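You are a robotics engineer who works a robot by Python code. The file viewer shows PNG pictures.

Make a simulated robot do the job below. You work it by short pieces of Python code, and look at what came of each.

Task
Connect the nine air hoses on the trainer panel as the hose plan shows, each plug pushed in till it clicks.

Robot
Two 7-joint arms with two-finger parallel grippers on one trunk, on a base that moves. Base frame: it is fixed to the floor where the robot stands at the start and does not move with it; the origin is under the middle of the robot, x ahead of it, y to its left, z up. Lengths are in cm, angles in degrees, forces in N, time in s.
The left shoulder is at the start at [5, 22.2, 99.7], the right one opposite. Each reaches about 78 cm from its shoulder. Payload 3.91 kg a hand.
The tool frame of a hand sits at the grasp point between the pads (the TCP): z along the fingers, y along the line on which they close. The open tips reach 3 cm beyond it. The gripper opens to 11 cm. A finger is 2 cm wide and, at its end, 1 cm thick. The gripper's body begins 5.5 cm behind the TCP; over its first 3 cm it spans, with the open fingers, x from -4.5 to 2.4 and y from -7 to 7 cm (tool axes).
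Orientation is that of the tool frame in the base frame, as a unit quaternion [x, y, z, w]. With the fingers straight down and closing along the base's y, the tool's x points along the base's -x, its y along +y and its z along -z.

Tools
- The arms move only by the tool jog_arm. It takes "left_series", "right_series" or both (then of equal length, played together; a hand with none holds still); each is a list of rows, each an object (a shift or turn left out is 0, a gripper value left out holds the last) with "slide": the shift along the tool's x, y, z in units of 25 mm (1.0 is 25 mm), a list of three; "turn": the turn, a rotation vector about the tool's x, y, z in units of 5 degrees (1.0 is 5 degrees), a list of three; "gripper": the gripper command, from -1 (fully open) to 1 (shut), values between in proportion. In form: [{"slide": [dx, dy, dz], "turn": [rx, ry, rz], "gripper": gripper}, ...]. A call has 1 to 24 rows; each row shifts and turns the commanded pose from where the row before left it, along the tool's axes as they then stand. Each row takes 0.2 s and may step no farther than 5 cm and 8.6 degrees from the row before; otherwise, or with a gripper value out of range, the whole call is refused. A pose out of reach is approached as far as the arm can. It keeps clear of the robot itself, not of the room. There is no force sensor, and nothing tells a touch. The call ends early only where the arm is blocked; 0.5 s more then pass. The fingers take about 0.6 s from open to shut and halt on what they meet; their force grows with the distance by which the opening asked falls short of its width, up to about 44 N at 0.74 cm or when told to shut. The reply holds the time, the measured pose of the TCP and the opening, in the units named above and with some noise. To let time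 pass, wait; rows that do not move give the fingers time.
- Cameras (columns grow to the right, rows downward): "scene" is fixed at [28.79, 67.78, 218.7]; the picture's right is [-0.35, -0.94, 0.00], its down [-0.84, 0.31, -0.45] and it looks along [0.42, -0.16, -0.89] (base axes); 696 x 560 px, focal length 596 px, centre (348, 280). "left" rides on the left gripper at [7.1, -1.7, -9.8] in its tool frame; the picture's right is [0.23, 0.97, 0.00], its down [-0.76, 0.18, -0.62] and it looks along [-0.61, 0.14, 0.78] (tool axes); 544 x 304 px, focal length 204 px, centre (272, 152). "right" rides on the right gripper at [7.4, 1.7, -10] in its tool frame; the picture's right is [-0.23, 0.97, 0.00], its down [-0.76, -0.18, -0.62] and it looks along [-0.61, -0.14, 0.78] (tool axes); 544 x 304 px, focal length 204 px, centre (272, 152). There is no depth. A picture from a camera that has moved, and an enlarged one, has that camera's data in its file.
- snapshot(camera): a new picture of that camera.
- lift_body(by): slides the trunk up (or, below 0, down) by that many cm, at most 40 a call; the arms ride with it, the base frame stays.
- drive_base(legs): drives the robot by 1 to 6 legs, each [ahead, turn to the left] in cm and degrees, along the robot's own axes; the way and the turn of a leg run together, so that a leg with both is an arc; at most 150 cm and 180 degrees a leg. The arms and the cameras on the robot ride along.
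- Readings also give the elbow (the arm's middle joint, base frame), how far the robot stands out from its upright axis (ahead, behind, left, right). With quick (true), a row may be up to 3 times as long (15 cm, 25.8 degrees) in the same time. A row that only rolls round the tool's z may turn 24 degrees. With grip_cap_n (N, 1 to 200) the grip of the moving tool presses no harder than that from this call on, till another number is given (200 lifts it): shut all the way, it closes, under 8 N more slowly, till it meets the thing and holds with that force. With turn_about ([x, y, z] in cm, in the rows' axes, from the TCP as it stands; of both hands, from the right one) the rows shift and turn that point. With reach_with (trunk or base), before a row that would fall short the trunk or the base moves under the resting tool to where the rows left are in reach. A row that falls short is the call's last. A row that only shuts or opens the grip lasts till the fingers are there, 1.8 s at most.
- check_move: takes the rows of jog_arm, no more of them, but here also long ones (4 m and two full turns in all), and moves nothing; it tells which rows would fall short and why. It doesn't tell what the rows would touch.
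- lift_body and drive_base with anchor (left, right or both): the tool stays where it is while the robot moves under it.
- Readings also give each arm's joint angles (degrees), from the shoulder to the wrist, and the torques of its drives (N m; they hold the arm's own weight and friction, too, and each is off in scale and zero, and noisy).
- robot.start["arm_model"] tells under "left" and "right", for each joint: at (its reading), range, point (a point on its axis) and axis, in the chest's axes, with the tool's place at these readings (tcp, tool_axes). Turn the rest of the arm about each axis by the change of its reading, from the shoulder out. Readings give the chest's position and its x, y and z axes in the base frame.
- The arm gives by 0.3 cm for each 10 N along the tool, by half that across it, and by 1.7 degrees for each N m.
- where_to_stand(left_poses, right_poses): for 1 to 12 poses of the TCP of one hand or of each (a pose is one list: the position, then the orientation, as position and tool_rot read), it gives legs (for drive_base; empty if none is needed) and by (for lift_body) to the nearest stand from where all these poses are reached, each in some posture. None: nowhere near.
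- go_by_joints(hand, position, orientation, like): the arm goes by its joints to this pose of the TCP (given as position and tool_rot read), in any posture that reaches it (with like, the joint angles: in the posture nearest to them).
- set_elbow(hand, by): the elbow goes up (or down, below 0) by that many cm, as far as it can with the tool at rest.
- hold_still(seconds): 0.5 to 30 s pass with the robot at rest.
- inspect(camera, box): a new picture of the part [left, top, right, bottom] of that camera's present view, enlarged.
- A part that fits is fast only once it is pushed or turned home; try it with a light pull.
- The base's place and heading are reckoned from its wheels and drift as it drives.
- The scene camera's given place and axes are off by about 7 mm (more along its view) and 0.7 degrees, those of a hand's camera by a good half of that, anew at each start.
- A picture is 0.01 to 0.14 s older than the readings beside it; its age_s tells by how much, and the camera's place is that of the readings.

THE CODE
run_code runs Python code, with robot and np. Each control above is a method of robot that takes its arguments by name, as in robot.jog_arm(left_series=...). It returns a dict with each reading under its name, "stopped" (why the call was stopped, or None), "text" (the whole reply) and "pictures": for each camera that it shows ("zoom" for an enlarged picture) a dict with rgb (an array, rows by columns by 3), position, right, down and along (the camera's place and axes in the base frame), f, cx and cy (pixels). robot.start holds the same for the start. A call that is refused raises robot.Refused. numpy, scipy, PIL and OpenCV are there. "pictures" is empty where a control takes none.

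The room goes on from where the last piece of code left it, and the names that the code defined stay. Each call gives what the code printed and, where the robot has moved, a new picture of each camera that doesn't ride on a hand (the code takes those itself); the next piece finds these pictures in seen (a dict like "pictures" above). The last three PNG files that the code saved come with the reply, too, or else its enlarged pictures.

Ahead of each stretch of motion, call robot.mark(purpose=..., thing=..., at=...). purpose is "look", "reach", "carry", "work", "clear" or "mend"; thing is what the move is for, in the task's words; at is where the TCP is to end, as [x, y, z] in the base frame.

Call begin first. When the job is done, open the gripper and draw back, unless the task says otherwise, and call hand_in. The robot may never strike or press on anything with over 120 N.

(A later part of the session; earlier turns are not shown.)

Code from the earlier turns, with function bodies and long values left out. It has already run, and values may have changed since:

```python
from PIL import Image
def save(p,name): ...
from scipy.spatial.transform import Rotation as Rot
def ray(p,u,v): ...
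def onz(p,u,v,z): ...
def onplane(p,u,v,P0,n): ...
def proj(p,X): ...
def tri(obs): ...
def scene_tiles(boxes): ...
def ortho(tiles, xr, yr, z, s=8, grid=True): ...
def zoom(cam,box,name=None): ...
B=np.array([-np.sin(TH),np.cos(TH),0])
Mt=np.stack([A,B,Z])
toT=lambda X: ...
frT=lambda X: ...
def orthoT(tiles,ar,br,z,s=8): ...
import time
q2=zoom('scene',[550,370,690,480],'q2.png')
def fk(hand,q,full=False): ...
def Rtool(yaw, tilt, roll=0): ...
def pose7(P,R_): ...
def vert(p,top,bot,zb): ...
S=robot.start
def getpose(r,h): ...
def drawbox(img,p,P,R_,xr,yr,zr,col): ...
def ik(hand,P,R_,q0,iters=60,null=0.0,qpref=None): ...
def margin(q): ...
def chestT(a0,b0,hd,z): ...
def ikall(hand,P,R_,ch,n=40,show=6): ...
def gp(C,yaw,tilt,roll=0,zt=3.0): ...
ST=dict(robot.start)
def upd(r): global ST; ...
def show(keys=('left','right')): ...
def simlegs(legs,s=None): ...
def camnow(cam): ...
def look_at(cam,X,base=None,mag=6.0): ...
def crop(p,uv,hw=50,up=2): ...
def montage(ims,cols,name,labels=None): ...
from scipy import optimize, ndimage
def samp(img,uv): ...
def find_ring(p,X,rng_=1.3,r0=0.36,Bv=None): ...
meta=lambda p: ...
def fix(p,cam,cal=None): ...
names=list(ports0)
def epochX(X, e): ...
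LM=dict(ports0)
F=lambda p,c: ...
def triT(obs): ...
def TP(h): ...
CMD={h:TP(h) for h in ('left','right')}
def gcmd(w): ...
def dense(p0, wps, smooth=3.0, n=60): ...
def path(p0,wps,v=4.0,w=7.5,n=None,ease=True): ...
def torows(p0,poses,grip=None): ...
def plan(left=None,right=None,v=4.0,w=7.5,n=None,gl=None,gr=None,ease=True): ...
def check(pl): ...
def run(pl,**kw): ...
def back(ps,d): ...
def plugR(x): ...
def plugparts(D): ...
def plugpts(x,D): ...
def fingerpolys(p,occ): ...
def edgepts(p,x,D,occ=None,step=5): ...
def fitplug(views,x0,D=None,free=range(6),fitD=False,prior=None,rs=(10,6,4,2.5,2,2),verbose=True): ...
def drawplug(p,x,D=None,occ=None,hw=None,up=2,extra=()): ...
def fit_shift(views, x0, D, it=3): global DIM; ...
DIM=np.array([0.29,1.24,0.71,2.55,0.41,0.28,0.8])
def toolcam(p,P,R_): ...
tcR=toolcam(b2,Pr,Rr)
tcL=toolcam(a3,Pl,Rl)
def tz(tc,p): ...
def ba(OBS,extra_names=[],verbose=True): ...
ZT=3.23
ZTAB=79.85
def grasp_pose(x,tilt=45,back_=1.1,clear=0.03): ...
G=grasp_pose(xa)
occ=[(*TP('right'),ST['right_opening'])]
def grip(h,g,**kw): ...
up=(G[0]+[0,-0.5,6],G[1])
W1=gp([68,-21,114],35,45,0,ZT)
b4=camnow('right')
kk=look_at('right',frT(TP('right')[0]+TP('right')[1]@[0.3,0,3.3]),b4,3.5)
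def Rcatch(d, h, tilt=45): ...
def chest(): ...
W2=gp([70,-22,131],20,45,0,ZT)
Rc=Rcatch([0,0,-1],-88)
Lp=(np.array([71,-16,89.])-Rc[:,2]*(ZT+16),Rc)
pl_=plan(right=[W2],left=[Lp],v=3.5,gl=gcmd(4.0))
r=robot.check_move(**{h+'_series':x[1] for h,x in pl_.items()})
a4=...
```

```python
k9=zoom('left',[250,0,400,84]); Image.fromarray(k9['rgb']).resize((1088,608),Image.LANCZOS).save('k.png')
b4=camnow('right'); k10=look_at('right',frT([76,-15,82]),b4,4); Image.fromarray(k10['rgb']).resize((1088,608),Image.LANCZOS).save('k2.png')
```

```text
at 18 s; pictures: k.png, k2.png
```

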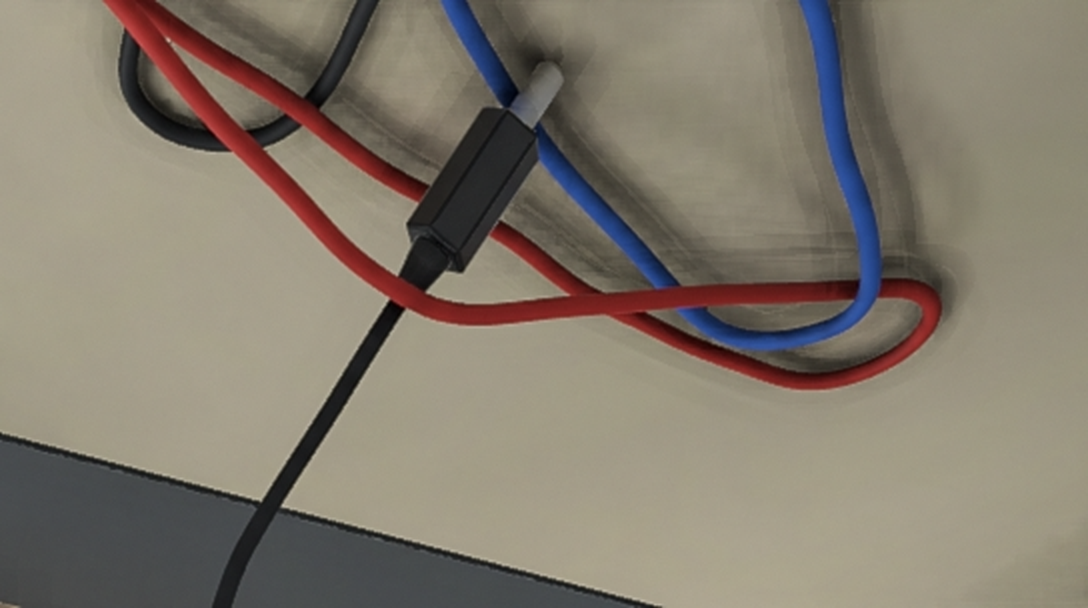

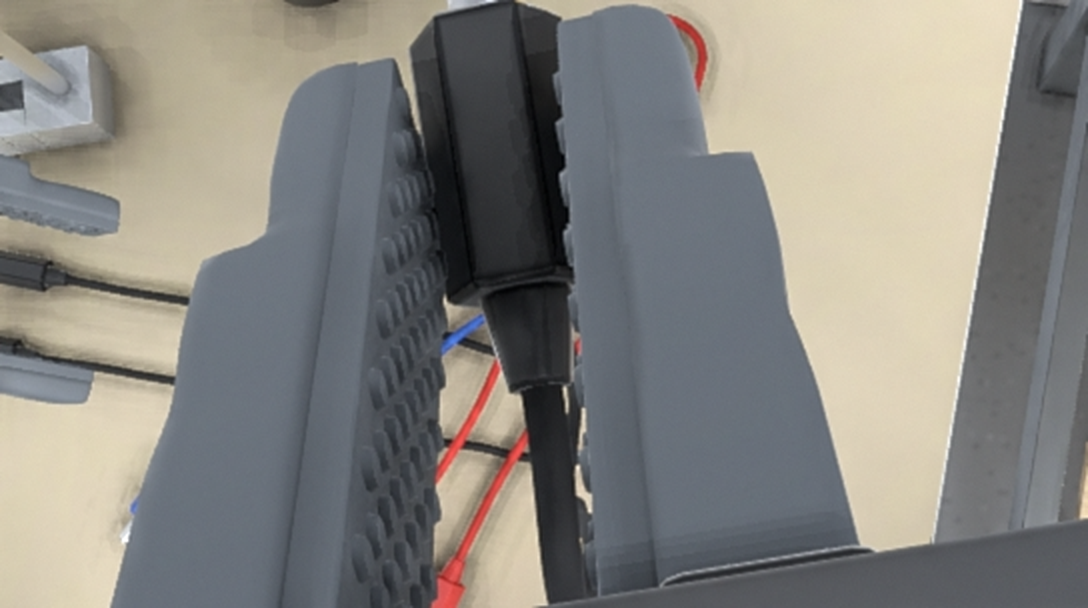

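```python
W3=gp([76,-14,142],15,52,0,ZT)
pl_=plan(right=[W3],v=2.0); r=robot.check_move(right_series=pl_['right'][1]); print(r['text'])
robot.mark(purpose='carry',thing='black hose',at=frT(W3[0]).tolist())
run(pl_)
a4=camnow('left'); Image.fromarray(a4['rgb']).resize((1088,608),Image.LANCZOS).save('k.png')
```

```text
every row is in reach
right err [ 0.07  0.11 -0.04] [-0.1   0.03 -0.15] open 1.34 q [150.  39. -83.  87. -76.  94.  41.] elb [ 52. -38. 136.]
at 21 s; pictures: scene, k.png
```

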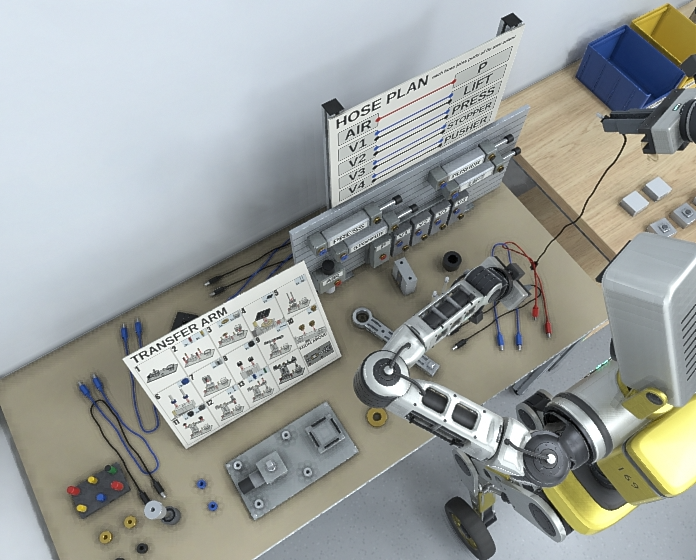

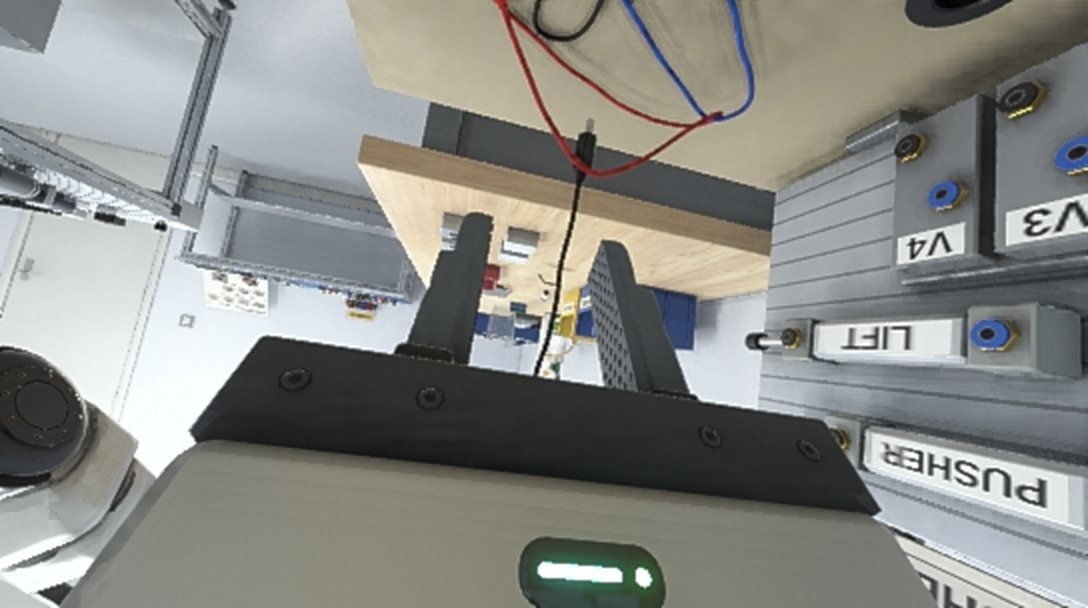

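```python
k9=zoom('left',[235,30,385,114]); Image.fromarray(k9['rgb']).resize((1088,608),Image.LANCZOS).save('k.png')
s1=zoom('scene',[470,225,610,355],'s1.png')
```

```text
at 21 s; pictures: k.png, s1.png
```

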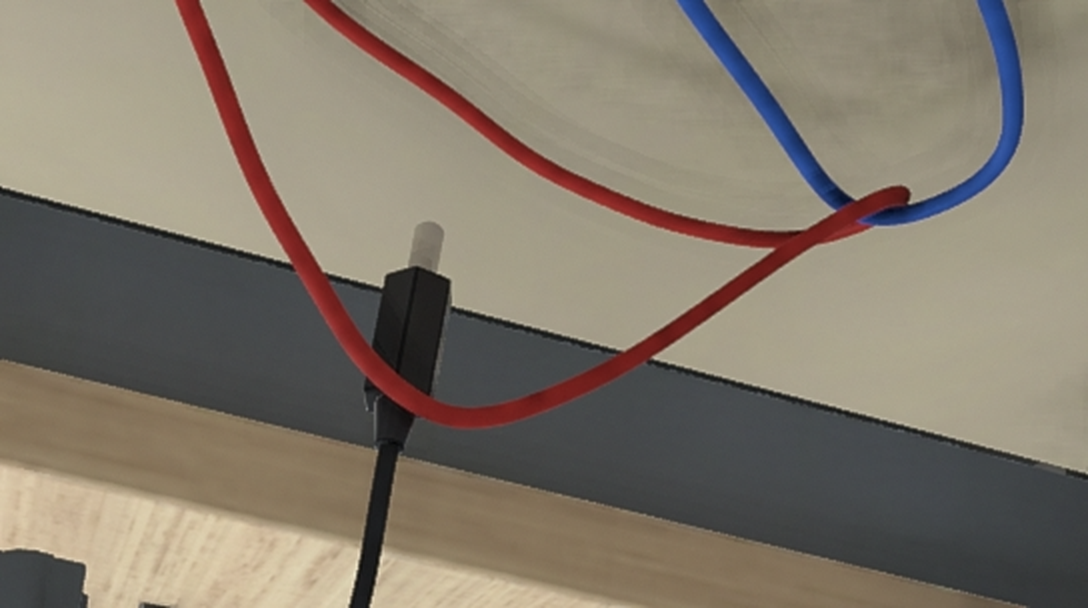

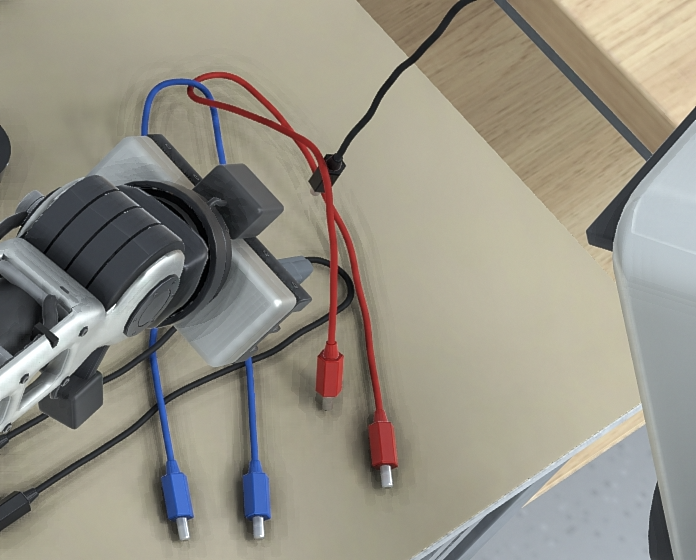

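```python
W4=gp([76,-24,142.5],10,60,0,ZT)
robot.mark(purpose='mend',thing='black hose',at=frT(W4[0]).tolist())
run(plan(right=[W4],v=2.0))
a4=camnow('left'); Image.fromarray(a4['rgb']).resize((1088,608),Image.LANCZOS).save('k.png')
s1=zoom('scene',[470,225,610,355],'s1.png')
```

```text
right err [ 0.01  0.13 -0.09] [-0.14  0.08  0.16] open 1.34 q [151.  54. -84.  94. -82.  92.  35.] elb [ 48. -44. 132.]
at 23 s; pictures: scene, k.png, s1.png
```

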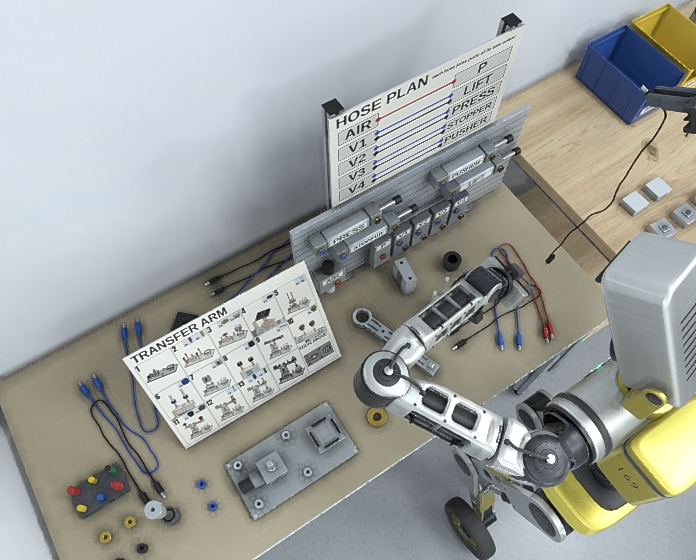

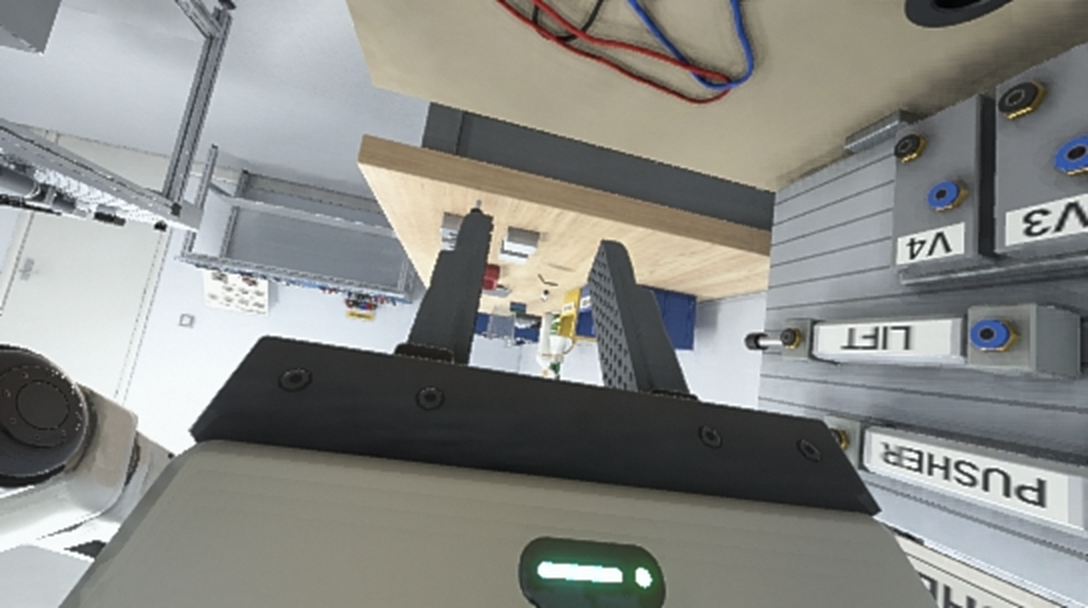

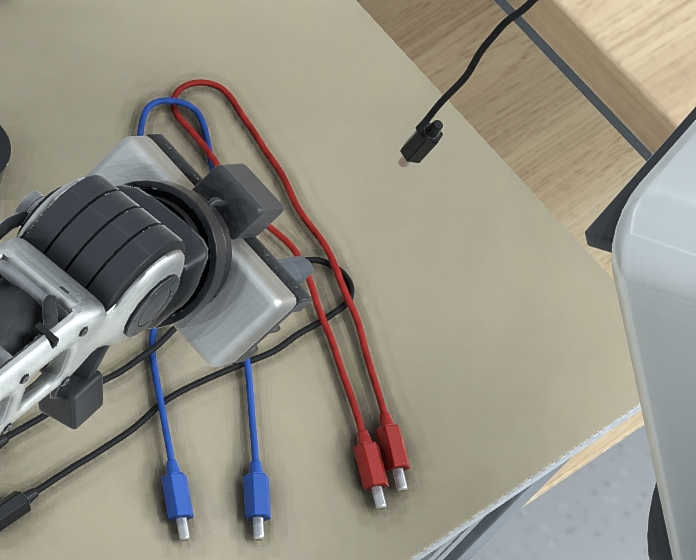

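```python
ims=[]
for i in range(8):
    r=robot.inspect(camera='scene',box=[510,215,626,308]); p=r['pictures']['zoom']; ims.append(p['rgb'][100:400,100:400]); time.sleep(0.1)
    print(r.get('clock'),end=' ')
montage(ims,4,'k.png')
```

```text
None None None None None None None None
at 27 s; pictures: k.png
```

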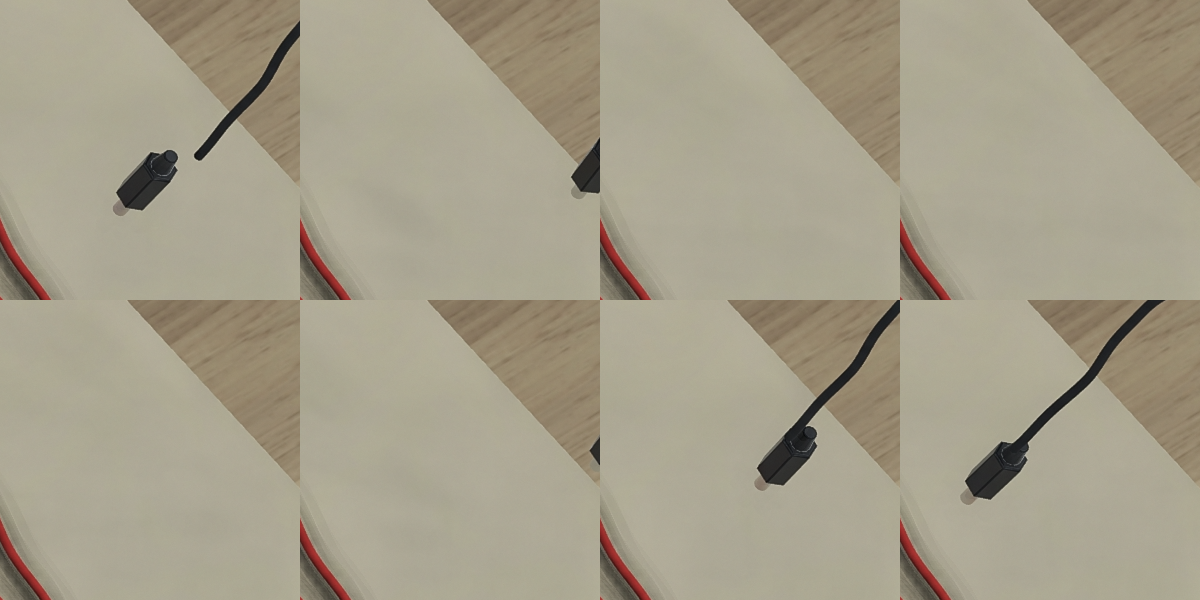

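```python
upd(robot.hold_still(seconds=12))
ims=[]
for i in range(6):
    r=robot.inspect(camera='scene',box=[520,210,636,303]); p=r['pictures']['zoom']; ims.append(p['rgb'][100:450,100:500])
montage(ims,3,'k.png')
```

```text
at 42 s; pictures: scene, k.png
```

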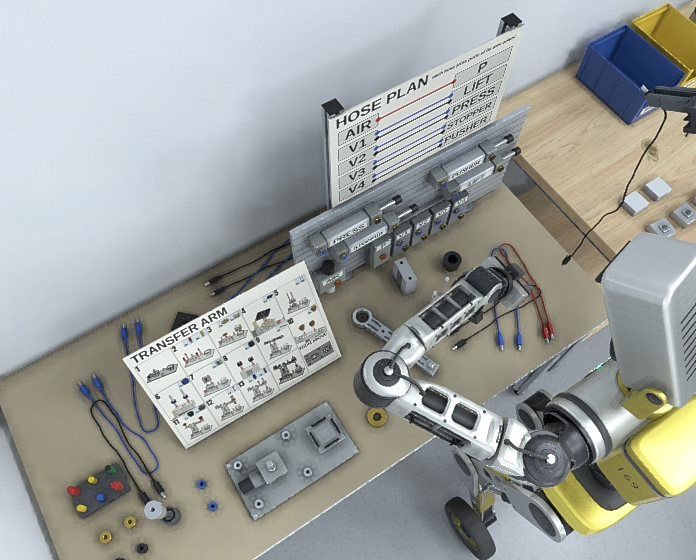

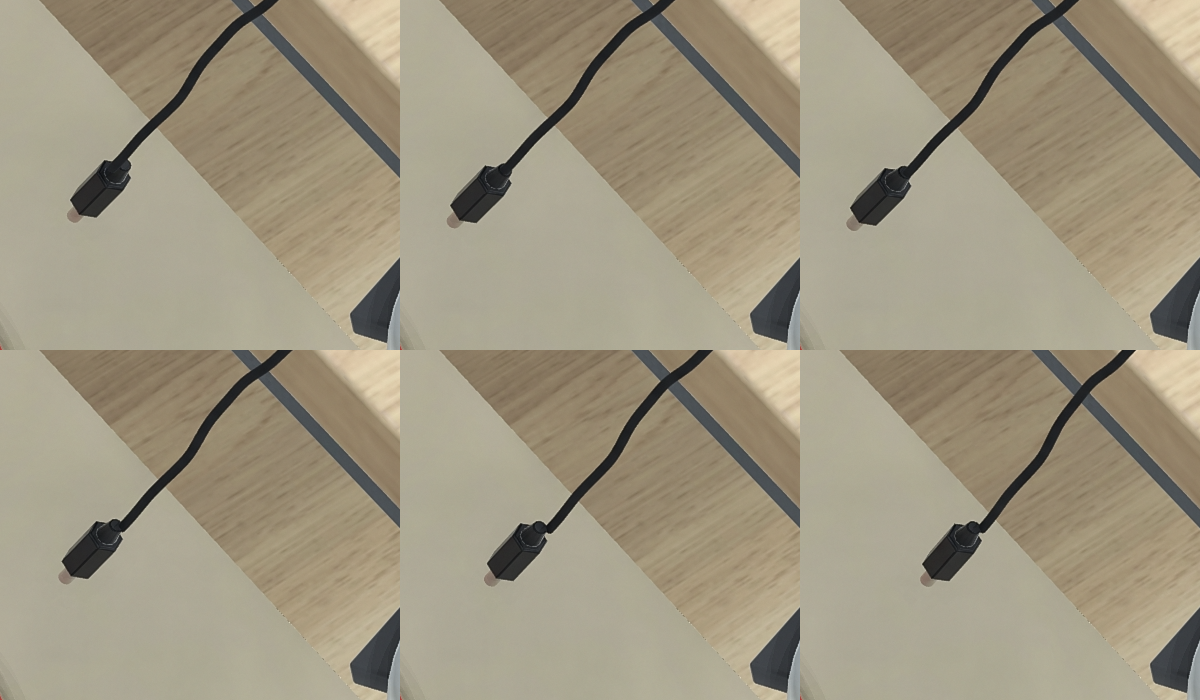

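```python
q=F(k9,'left'); o,d=ray(q,428/2,272/2); o2,d2=ray(q,400/2,400/2)
for dist in (26,29,32):
    x0=np.r_[toT(o+d*dist),0,-85,0]
    x,_=fitplug([(q,None)],x0,rs=(16,10,6,4,3,2))
for i in range(3):
    pl1=zoom('left',[190,70,300,132]); ps=zoom('scene',[520,210,636,303])
Image.fromarray(np.hstack([pl1['rgb'],ps['rgb'][100:404,100:500]])).save('k.png')
print(toT(onplane(F(ps,'scene'),225,320,frT([0,-26,0]),B)))
```

```text
fit [ 74.59 -16.65  88.49  -2.14 -87.77  -8.22] sd [ 0.06  0.26  0.15 23.8   0.43 24.47] med 0.36 n [110] 
fit [ 74.58 -16.62  88.51   0.81 -87.92  -5.58] sd [ 0.06  0.26  0.15 23.43  0.41 24.07] med 0.41 n [112] 
fit [ 75.16 -19.04  86.97 -12.79 -86.98   6.75] sd [ 0.06  0.25  0.16 26.11  0.74 25.36] med 0.2 n [96] 
[ 74.07 -26.    81.88]
at 45 s; pictures: k.png
```

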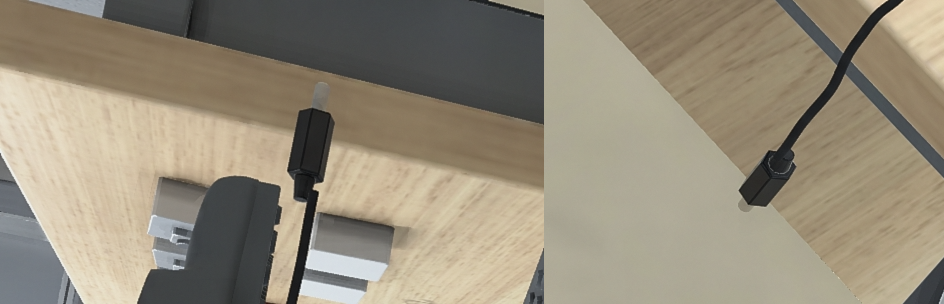

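```python
print(triT([(F(pl1,'left'),321,84),(F(ps,'scene'),301,305)]))
o,d=ray(F(pl1,'left'),317,110)
x,_=fitplug([(F(pl1,'left'),None)],np.r_[toT(o+d*37),0,-88,0],rs=(16,10,6,4,3,2))
for bb in (-23,-26,-29): print(toT(onplane(F(pl1,'left'),321,84,frT([0,bb,0]),B)))
```

```text
(array([ 70.67, -24.44,  89.18]), [array([12.7,  7. ]), array([ 6.5, 10.7])])
fit [ 70.23 -24.3   89.98  91.3  -62.24  99.3 ] sd [0.02 0.21 0.09 0.7  4.29 1.55] med 0.02 n [105] 
[ 70.1  -23.    89.67]
[ 70.26 -26.    88.36]
[ 70.43 -29.    87.04]
at 45 s; pictures: none, as the robot has not moved
```

```python
W5=gp([76.5,-22,142.5-8.7],10,60,0,ZT)
Rc=Rcatch([0,0,-1],-85); Lp=(np.array([72,-24,82.3])-Rc[:,2]*(ZT+9),Rc)
pl_=plan(right=[W5],left=[Lp],v=2.0,gl=gcmd(3.5)); r=robot.check_move(**{h+'_series':x[1] for h,x in pl_.items()}); print(r['text'])
robot.mark(purpose='reach',thing='second plug of the black hose',at=frT(Lp[0]+Rc[:,2]*9).tolist())
run(pl_)
a4=camnow('left'); time.sleep(1.0); a5=camnow('left')
Image.fromarray(np.hstack([a4['rgb'],a5['rgb']])).save('k.png')
s1=zoom('scene',[500,220,616,313],'s1.png')
```

```text
every row is in reach
left err [ 0.15 -0.22  0.07] [-0.14 -0.1  -0.06] open 3.49 q [  91.    7. -111.   99.   75.  -25.   16.] elb [ 70.  25. 115.]
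right err [ 0.02 -0.    0.01] [-0.08  0.13  0.04] open 1.34 q [146.  62. -87. 114. -86.  84.  46.] elb [ 48. -47. 128.]
at 51 s; pictures: scene, k.png, s1.png
```

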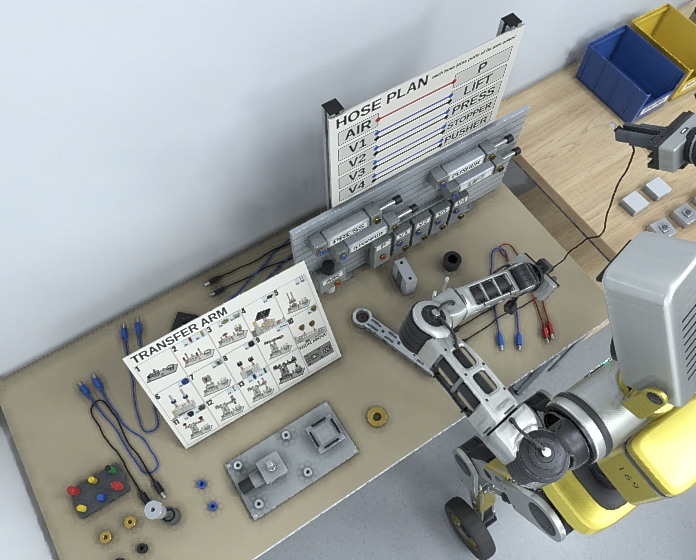

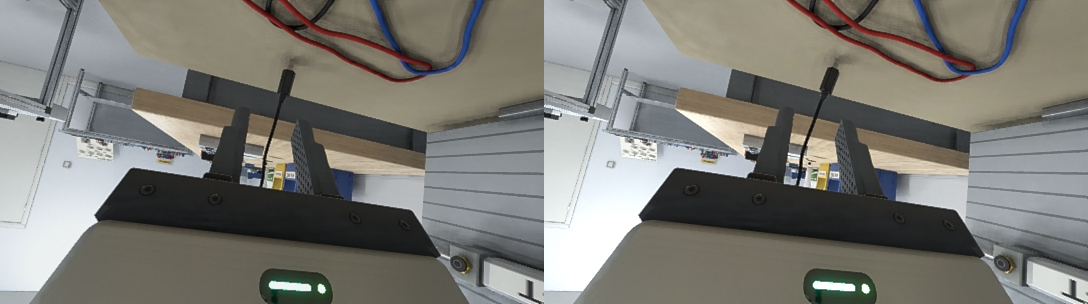

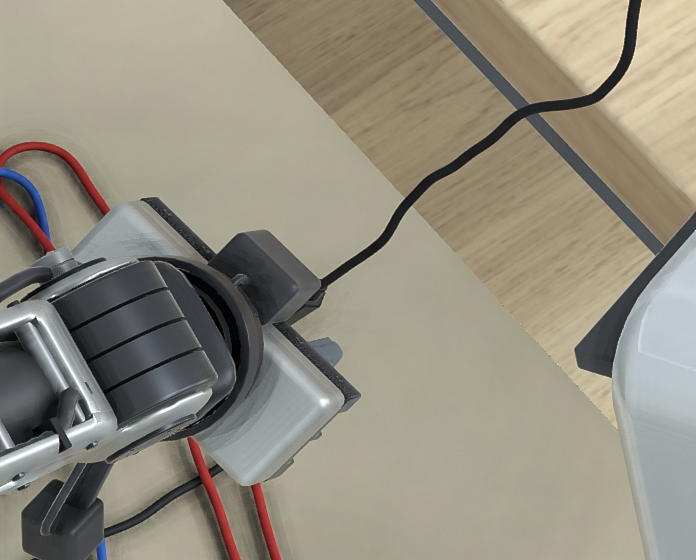

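```python
RB=np.eye(3)
def plugR(x): return RB@Rot.from_euler('ZYX',[x[3],-x[4],x[5]],degrees=True).as_matrix()
RDOWN=np.array([[0,0,1],[0,1,0],[-1,0,0.]])
a4=camnow('left'); k11=zoom('left',[232,50,342,112])
RB=RDOWN
occL=[(*TP('left'),ST['left_opening'])]
tipX=toT(onz(F(a4,'left'),290.5,63,ZTAB+0.1)); print(tipX)
res_=[]
for lean in (0,15):
  for roll in (0,30):
    x0=np.r_[tipX+[0,0,1.24],lean,0,roll]
    x,_=fitplug([(F(k11,'left'),occL)],x0,rs=(14,10,6,4,3,2)); d=plugR(x)[:,0]; print('  d',d,'tip',x[:3]+d*1.24); res_.append(x)
montage([drawplug(F(k11,'left'),x,None,occL) for x in res_[:3]],3,'k.png')
save(k11,'k2.png')
```

```text
[ 73.8  -23.41  79.95]
fit [ 74.11 -24.15  80.47  -0.71  11.99  -6.4 ] sd [0.09 0.3  0.18 2.93 0.56 1.56] med 0.0 n [67] 
  d [ 0.21 -0.01 -0.98] tip [ 74.37 -24.16  79.25]
fit [ 73.79 -23.24  81.     4.22   1.58  36.77] sd [0.07 0.24 0.14 4.33 1.12 2.77] med 0.0 n [41] 
  d [ 0.03  0.07 -1.  ] tip [ 73.82 -23.15  79.76]
fit [ 73.78 -23.23  80.94  69.94  -4.99  13.59] sd [0.11 0.35 0.21 2.12 0.58 3.22] med 0.01 n [68] 
  d [-0.09  0.94 -0.34] tip [ 73.67 -22.07  80.52]
fit [ 73.51 -22.34  81.5  -10.02  13.83  35.93] sd [0.05 0.18 0.12 1.45 0.23 3.13] med 0.13 n [113] 
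  d [ 0.24 -0.17 -0.96] tip [ 73.81 -22.55  80.31]
at 51 s; pictures: k.png, k2.png
```

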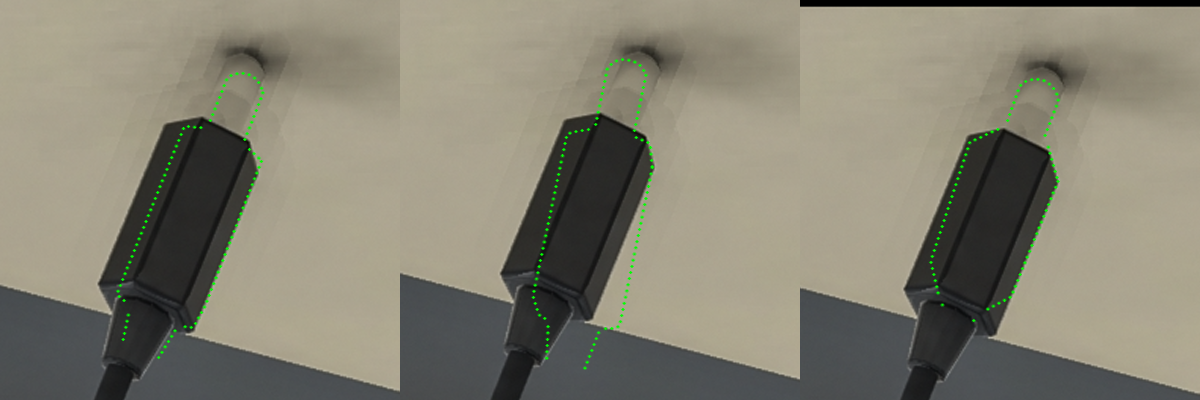

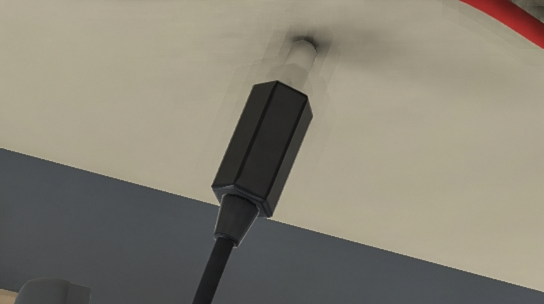

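```python
def fitplug(views,x0,D=None,free=range(6),fitD=False,prior=None,rs=(10,6,4,2.5,2,2),verbose=True,ret=False):
    D=(DIM if D is None else D).copy(); x=np.array(x0,float); free=list(free)
    ims=[ndimage.gaussian_filter(np.sqrt(v[0]['rgb'].astype(float))*16,(0.7,0.7,0)) for v in views]
    for r_ in rs:
        M=[]
        for (p,occ),im in zip(views,ims):
            scl=p['f']/np.linalg.norm(frT(x[:3])-p['position'])
            ep=edgepts(p,x,D,occ,step=max(2,scl*0.08))
            if not ep: continue
            q=np.array([e[4] for e in ep]); n=np.array([e[5] for e in ep]); rr=max(r_*scl/60,1.5); ts=np.arange(-rr,rr+.01,0.25)
            pts=q[:,None]+ts[None,:,None]*n[:,None]
            g=np.sqrt(sum((samp(im[...,c],pts+0.7*n[:,None])-samp(im[...,c],pts-0.7*n[:,None]))**2 for c in range(3)))
            gw=g*np.exp(-0.5*(ts/rr)**2); i=gw.argmax(1); gm=g[np.arange(len(i)),i]
            M.append((p,np.array([e[:4] for e in ep]),pts[np.arange(len(i)),i],n,np.clip(gm/35,0,1)*(gm>6)*(i>0)*(i<len(ts)-1),np.minimum(g[:,len(ts)//2],40).mean()))
        c_=max(0.8,r_/2.5)
        def res(v):
            xx=x.copy(); xx[free]=v[:len(free)]; DD=v[len(free):] if fitD else D
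            parts=plugpts(xx,DD); offs=np.cumsum([0]+[len(a_) for a_ in parts]); V=np.vstack(parts); out=[]
            for p,e,t,n,w,_ in M:
                k=e[:,0].astype(int); X=V[offs[k]+e[:,1].astype(int)]*(1-e[:,3:4])+V[offs[k]+e[:,2].astype(int)]*e[:,3:4]
                r0=((proj(p,X)-t)*n).sum(1); out.append(np.sign(r0)*c_*np.sqrt(np.log1p((r0/c_)**2))*w)
            if prior is not None: out.append(np.asarray(prior(xx),float))
            out.append((xx-np.array(x0))/np.array([2,2,2,20,20,40]))
            if fitD: out.append((DD-DIM)/0.2)
            return np.concatenate(out)
        o=optimize.least_squares(res,np.r_[x[free],D if fitD else []],max_nfev=12,x_scale='jac')
        x[free]=o.x[:len(free)]
        if fitD: D=o.x[len(free):]
    sd=np.sqrt(np.diag(np.linalg.pinv(o.jac.T@o.jac))); score=np.mean([m[5] for m in M]) if M else 0
    if verbose: print('fit',x,'sd',sd[:len(free)],'score',round(score,1),'n',[int((m[4]>0).sum()) for m in M], D if fitD else '')
    return (x,D,score) if ret else (x,D)
def dir2x(S_,d,roll=0):
    v=RB.T@d; return np.r_[S_,np.degrees(np.arctan2(v[1],v[0])),np.degrees(np.arcsin(np.clip(v[2],-1,1))),roll]
def best(views,inits,**kw):
    out=[fitplug(views,x0,verbose=False,ret=True,**kw) for x0 in inits]; out.sort(key=lambda t:-t[2])
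    x=out[0][0]; print('best',x,'d',plugR(x)[:,0],'scores',[round(t[2],1) for t in out]); return x
def standing_inits(p,uv_tip,uv_rel):
    T_=toT(onz(p,*uv_tip,ZTAB+0.1)); o,d=ray(p,*uv_rel); o=toT(o); d=toT(d); Ln=DIM[1]+DIM[3]+DIM[6]; s0=(T_-o)@d; out=[]
    for ds in (-2.2,-1.2,-0.2):
        v=T_-(o+d*(s0+ds)); v/=np.linalg.norm(v)
        for roll in (0,20,40): out.append(dir2x(T_-v*DIM[1],v,roll))
    return out
ontable=lambda x:[((x[:3]+plugR(x)[:,0]*DIM[1])[2]-0.25*np.hypot(*plugR(x)[:2,0])-ZTAB)/0.01]
t0=time.time(); p=F(k11,'left')
x=best([(p,occL)],standing_inits(p,(303,45),(226,238)),prior=ontable); print(time.time()-t0)
x2,D2=fitplug([(p,occL)],x,prior=ontable,fitD=True,rs=(4,3,2))
x3,_=fitplug([(p,occL)],x,rs=(4,3,2))
montage([drawplug(p,x,None,occL),drawplug(p,x2,D2,occL),drawplug(p,x3,None,occL)],3,'k.png')
```

```text
best [ 73.65 -22.79  81.12   6.56  11.43  23.14] d [ 0.2   0.11 -0.97] scores [np.float64(32.7), np.float64(32.7), np.float64(32.7), np.float64(32.7), np.float64(32.7), np.float64(32.7), np.float64(32.7), np.float64(32.7), np.float64(32.6)]
4.247466087341309
fit [ 73.66 -22.84  81.11   4.98  11.7   27.26] sd [0.01 0.03 0.01 2.01 0.34 1.88] score 33.0 n [127] [0.3  1.26 0.73 2.57 0.41 0.28 0.8 ]
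fit [ 73.56 -22.46  81.32   3.95  11.9   25.94] sd [0.02 0.06 0.04 0.72 0.17 1.72] score 32.9 n [125]
at 51 s; pictures: k.png
```

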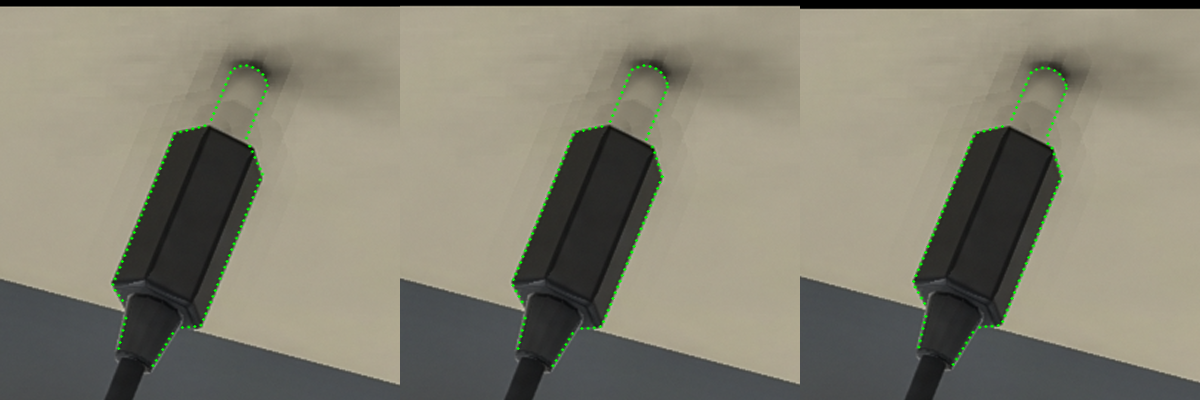

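```python
DIM=np.array([0.3,1.26,0.73,2.58,0.41,0.28,0.8])
def catch_pose(x,h,tilt=45,zc=2.9,ahead=1.35):
    d=plugR(x)[:,0]; R_=Rcatch(d,h,tilt); return (x[:3]-d*ahead-R_[:,2]*zc,R_)
GL=catch_pose(x2,-85); print(GL[0],GL[1][:,2])
pl_=plan(left=[back(GL,4),GL],v=2.0); r=robot.check_move(left_series=pl_['left'][1]); print(r['text'])
run(pl_)
occL=[(*TP('left'),ST['left_opening'])]
k12=look_at('left',frT(x2[:3]-plugR(x2)[:,0]*0.8),None,3.5); p=F(k12,'left')
x4=best([(p,occL)],[x2],prior=ontable); P,R_=TP('left'); print('in tool',R_.T@(x4[:3]-P),R_.T@plugR(x4)[:,0])
montage([drawplug(p,x2,None,occL),drawplug(p,x4,None,occL)],2,'k.png')
```

```text
[ 72.76 -21.09  84.57] [ 0.21 -0.64 -0.74]
every row is in reach
left err [ 0.14  0.07 -0.03] [-0.16 -0.25 -0.07] open 3.49 q [  81.   -7. -113.   83.   53.  -30.   25.] elb [ 68.  18. 110.]
best [ 73.57 -22.55  81.13   7.1   12.21  32.  ] d [ 0.21  0.12 -0.97] scores [np.float64(26.3)]
in tool [ 1.09 -0.22  3.63] [0.73 0.01 0.68]
at 53 s; pictures: scene, k.png
```

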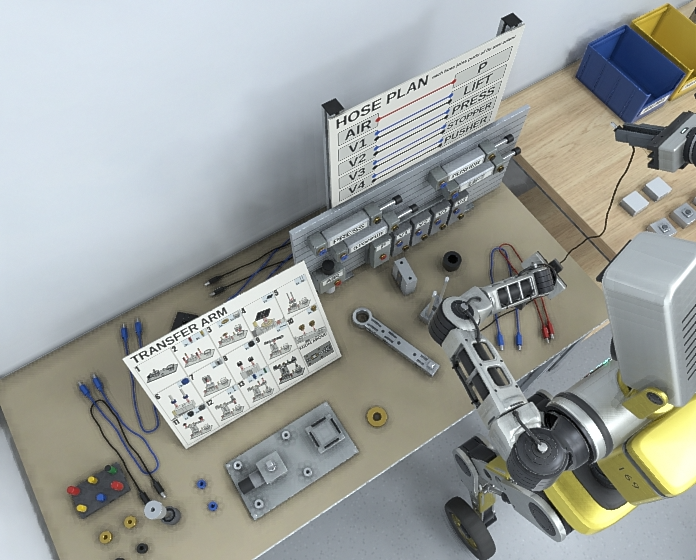

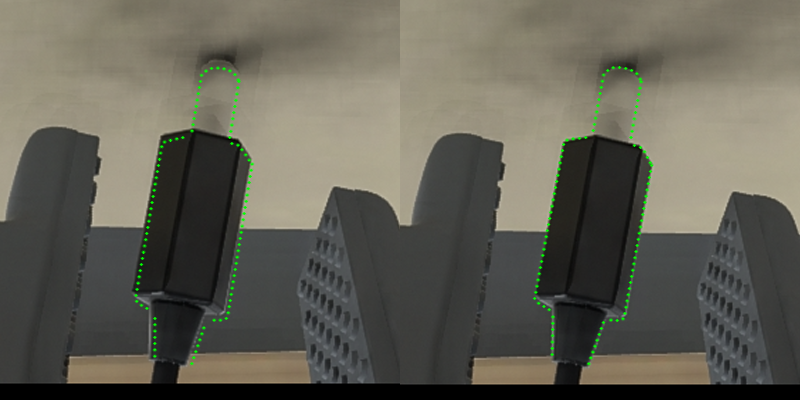

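```python
grip('left',1.0)
INH={}
P,R_=occ[0][:2]; s=R_.T@(np.array([77.74,-2.27,80.47])-P); INH['right']=(s*[1,0,1],np.array([.7071,0,.7071])); print(s)
INH['left']=(np.array([1.09,0,3.63]),np.array([0.73,0,0.683]))
def plugpose(h,S_,roll=0,yaw=0,pitch=0):
    s,d=INH[h]; d=d/np.linalg.norm(d); n=np.array([.7071068,0,.7071068])
    ax=np.cross(d,n); Rd=Rot.from_rotvec(ax/(np.linalg.norm(ax)+1e-12)*np.arcsin(min(1,np.linalg.norm(ax)))).as_matrix()
    R_=Rot.from_euler('ZY',[yaw,-pitch],degrees=True).as_matrix()@Rtool(0,45,roll)@Rd
    return (np.array(S_,float)-R_@s,R_)
def pre(h,port,gap,roll=0,dz=0,db=0): return plugpose(h,LM[port]+[-(DIM[1]+gap),db,dz],roll)
Lw=plugpose('left',[87,-1,103],-55); print(Lw[0],Lw[1][:,2])
L1=(CMD['left'][0]+[0,3,8],CMD['left'][1])
Rw=pre('right','LIFTk',1.5)
R1=plugpose('right',[86,-25,114])
pl_=plan(left=[L1,Lw],right=[R1,Rw],v=3.5,w=7); check(pl_)
ikall('left',*pre('left','V1k',0,45),chest(),show=4);
```

```text
left opening 1.32
[ 0.71 -0.12  4.05]
[ 83.72   0.56 104.09] [ 0.68 -0.6  -0.42]
rows 16 every row is in reach
   [  74.   -3. -105.   62.   27.  -92. -121.] m 20 elb [ 68.  20. 106.]
   [  65.   -2.  -90.   62.   11.  -95. -130.] m 20 elb [ 67.  20. 103.]
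   [  57.   -3.  -76.   62.   -4.  -96. -138.] m 19 elb [65. 20. 99.]
   [  60.   -2.  -82.   62.    2.  -96. -135.] m 19 elb [ 66.  20. 101.]
at 53 s; pictures: scene
```

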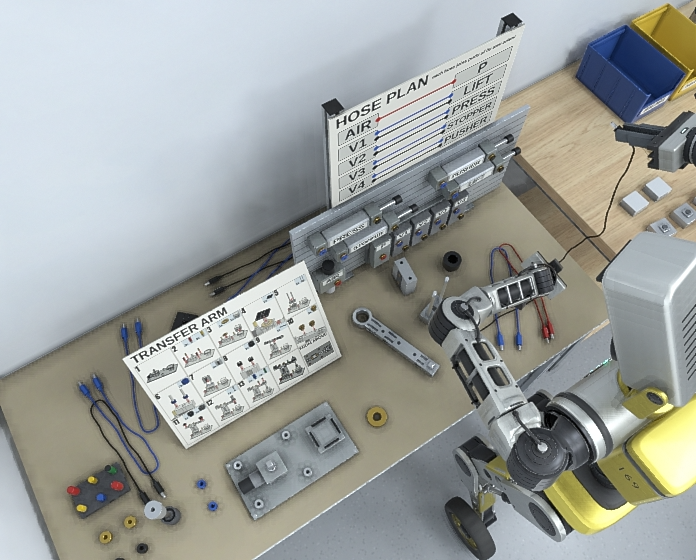

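```python
def handboxes(h,w):
    cy=-1.7 if h=='left' else 1.7
    bx=[((-1,1),(w/2,w/2+1),(0.5,3.23)),((-1,1),(-w/2-1,-w/2),(0.5,3.23)),((-1.1,1.1),(w/2,w/2+1.8),(-5.5,0.5)),((-1.1,1.1),(-w/2-1.8,-w/2),(-5.5,0.5)),
        ((-2.4,2.4),(-5.6,5.6),(-11,-5.5)),((-6,-2.4),(-2,2),(-11.5,-7.5))]
    return bx
def overlay_hand(p,h,P,R_,w):
    img=p['rgb'].copy(); q=F(p,'scene')
    for i,bx in enumerate(handboxes(h,w)): drawbox(img,q,frT(P),Mt.T@R_,*bx,(255,0,0) if i>3 else (0,255,0))
    return img
sl=zoom('scene',[470,225,586,318]); s_=zoom('scene',[600,85,696,190])
Image.fromarray(np.hstack([overlay_hand(sl,'left',*TP('left'),1.32),overlay_hand(s_,'right',*TP('right'),1.34)])).save('k.png')
Image.fromarray(overlay_hand(q2,'left',toT(getpose(S,'left')[0]),Mt@getpose(S,'left')[1],11)).save('k2.png')
```

```text
at 53 s; pictures: k.png, k2.png
```

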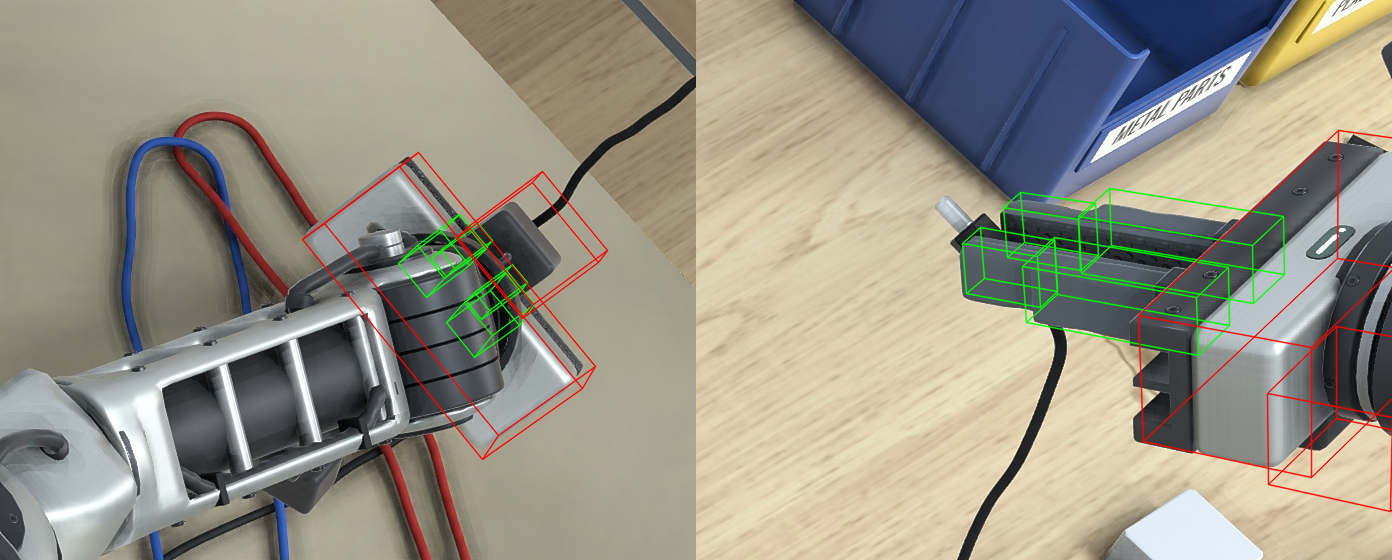

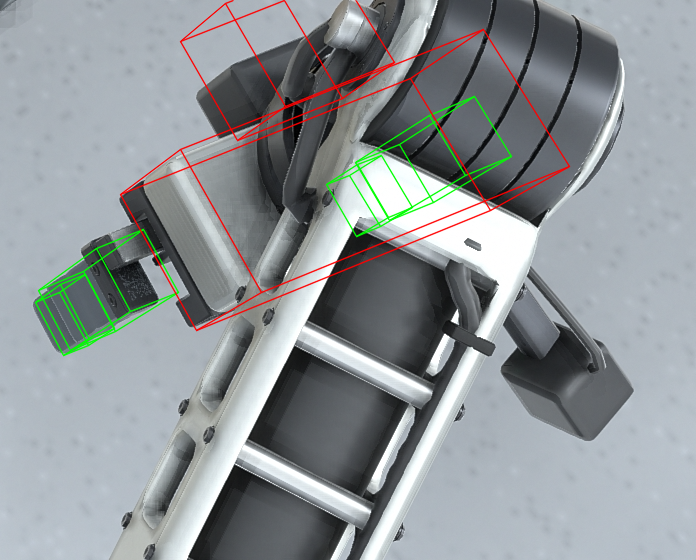

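```python
def boxpts(xr,yr,zr,st=0.8):
    g=np.meshgrid(*[np.linspace(r[0],r[1],max(2,int(abs(r[1]-r[0])/st)+2)) for r in (xr,yr,zr)]); return np.stack([x.ravel() for x in g],1)
_hc={}
def handcloud(h,w):
    key=(h,round(w,1))
    if key in _hc: return _hc[key]
    bx=handboxes(h,w)[:5]+[((-4.6,-2.4),(-1.9,1.9),(-11.5,-6.5))]
    C={'finger':np.vstack([boxpts(*b_,0.5) for b_ in bx[:4]]),'body':np.vstack([boxpts(*b_) for b_ in bx[4:]])}
    tc=fix(tcL if h=='left' else tcR,h); Rc_=np.stack([tc['right'],tc['down'],tc['along']],1); nom=(tcL if h=='left' else tcR)['position']
    C['cam']=np.vstack([nom+boxpts((-1.6,1.6),(-1.6,1.6),(-2.6,0.3))@Rc_.T, np.linspace(nom+[0.5,0,-2],[3,0,-15],8)])
    th=np.linspace(0,2*np.pi,16,endpoint=False); ring=lambda r,z:np.stack([r*np.cos(th),r*np.sin(th),np.full(16,z)],1)
    C['wrist']=np.vstack([ring(3.6,z) for z in (-11.5,-13,-15)]+[ring(4.6,z) for z in (-16.5,-19,-21.5)]+[ring(2.5,-23.3)])
    _hc[key]=C; return C
def sdbox(X,c,hs,R_=np.eye(3)):
    q=np.abs((X-c)@R_)-hs; return np.linalg.norm(np.maximum(q,0),axis=-1)+np.minimum(q.max(-1),0)
def sdseg(X,a_,b_,r):
    a_=np.array(a_,float);b_=np.array(b_,float); t=np.clip((X-a_)@(b_-a_)/((b_-a_)@(b_-a_)),0,1); return np.linalg.norm(X-a_-t[:,None]*(b_-a_),axis=-1)-r
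Rz=lambda d:Rot.from_euler('z',d,degrees=True).as_matrix()
PLUGGED=[]
OFF=np.zeros(3)   # where the room lies in the present odometry frame
def obstacles():
    O={'table':lambda X:sdbox(X,[90,40,77.85],[33,72,2]),
       'pin1':lambda X:sdseg(X,[80.2,11.6,80],[80.3,11.7,95.5],0.5),'pin2':lambda X:sdseg(X,[81.6,7.1,80],[81.7,7.1,95.5],0.5),
       'pinbase':lambda X:sdbox(X,[81,9.3,81.7],[1.9,4,1.8],Rz(17)),
       'block':lambda X:sdbox(X,[91.9,10.6,83.3],[3.5,1.45,3.5],Rz(-8.3)),
       'bush':lambda X:sdseg(X,[89.1,-2.5,80],[89.1,-2.5,82.5],2.6),
       'panel':lambda X:sdbox(X,[102,2,95],[3.7,36,16.5]),
       'ports':lambda X:np.min([sdbox(X,LM[k]+[0.5,0,0],[0.5,0.9,0.9]) for k in names],0),
       'plan':lambda X:sdbox(X,[109,4,110],[3,26,36]),
       'sheet':lambda X:sdbox(X,[91.2,56.5,92.6],[0.5,21.5,15.2],Rot.from_euler('y',30,degrees=True).as_matrix()),
       'wall':lambda X:123-X[:,0],'wall2':lambda X:110-X[:,1]}
    for k in PLUGGED: O['plug'+k]=(lambda k:lambda X:np.minimum(sdseg(X,LM[k]-[0.5,0,0],LM[k]-[2.1,0,0],0.75),sdseg(X,LM[k],LM[k]-[3.1,0,0],0.35)))(k)
    return O
def clear(h,poses,w=1.4,thr=2.5,elbow=None,skip=()):
    O=obstacles(); out={}
    if isinstance(poses,tuple): poses=[poses]
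    for i,(P,R_) in enumerate(poses):
        C={k:v@R_.T+P for k,v in handcloud(h,w).items()}
        for part,X in C.items():
            for on,f in O.items():
                if on in skip: continue
                d=f(X).min()
                if d<thr and d<out.get((part,on),(9e9,))[0]: out[part,on]=(round(float(d),2),i)
        if elbow is not None:
            X=np.linspace(P-19*R_[:,2],elbow,12)
            for on,f in O.items():
                d=f(X).min()-4.5
                if d<thr and d<out.get(('arm',on),(9e9,))[0]: out['arm',on]=(round(float(d),2),i)
    print(h,'clear:',{k[0]+'-'+k[1]:v for k,v in out.items()})
for h in pl_: clear(h,pl_[h][0],thr=4)
for roll in (35,45,55,65):
    print(roll); clear('left',[pre('left','V1k',g,roll) for g in (1.5,0,-1.26)],1.8,elbow=np.array([67,20,103.]),thr=3.5)
```

```text
left clear: {'finger-table': (2.92, 0)}
right clear: {'finger-ports': (3.14, 15)}
35
left clear: {'finger-table': (3.49, 0), 'finger-block': (0.15, 1), 'finger-ports': (0.34, 2), 'body-pin2': (0.4, 0), 'body-bush': (1.12, 2), 'wrist-pin2': (2.9, 0), 'arm-pin2': (2.01, 2), 'finger-panel': (1.31, 2)}
45
left clear: {'finger-table': (3.37, 2), 'finger-block': (0.21, 1), 'finger-bush': (3.04, 1), 'finger-ports': (0.34, 2), 'body-pin2': (1.76, 0), 'body-bush': (0.19, 2), 'finger-panel': (1.31, 2), 'arm-pin2': (2.25, 2), 'cam-ports': (3.33, 2)}
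55
left clear: {'finger-table': (3.3, 0), 'finger-block': (0.34, 1), 'finger-bush': (2.17, 0), 'finger-ports': (0.34, 2), 'body-table': (3.38, 0), 'body-pin2': (2.56, 0), 'body-bush': (-0.72, 1), 'finger-panel': (1.31, 2), 'arm-pin2': (2.27, 2)}
65
left clear: {'finger-table': (3.31, 2), 'finger-block': (0.52, 1), 'finger-bush': (1.12, 1), 'finger-ports': (0.34, 2), 'body-table': (2.25, 2), 'body-pin2': (3.06, 0), 'body-bush': (-1.82, 1), 'finger-panel': (1.31, 2), 'wrist-bush': (2.67, 2), 'arm-pin2': (2.53, 2)}
at 53 s; pictures: none, as the robot has not moved
```

```python
_obs0=obstacles
def sdcyl(X,c,r,z1):
    q=np.stack([np.hypot(X[:,0]-c[0],X[:,1]-c[1])-r,X[:,2]-z1],1); return np.linalg.norm(np.maximum(q,0),axis=1)+np.minimum(q.max(1),0)
def obstacles():
    O=_obs0(); O['bush']=lambda X:sdcyl(X,[89.1,-2.5],2.4,84.0); return O
robot.mark(purpose='carry',thing='black hose to LIFT and V1',at=frT(Rw[0]).tolist())
run(pl_)
a4=camnow('left'); b4=camnow('right')
X=frT(LM['LIFTk']-[2,0,0])
vR=look_at('right',X,b4,3); vL=look_at('left',X,a4,5); vS=look_at('scene',X)
Image.fromarray(np.vstack([np.hstack([a4['rgb'],b4['rgb']]),np.hstack([vL['rgb'],vR['rgb']])])).save('k.png'); save(vS,'k2.png')
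```

```text
left err [ 0.14 -0.07 -0.  ] [-0.15 -0.08  0.14] open 1.32 q [ 117.   29. -126.  119.   13.  -34.   -8.] elb [ 64.  36. 126.]
right err [ 0.08  0.17 -0.13] [-0.02 -0.03  0.04] open 1.34 q [ 107.   50. -111.  107. -125.   57.   71.] elb [ 60. -43. 120.]
at 57 s; pictures: scene, k.png, k2.png
```

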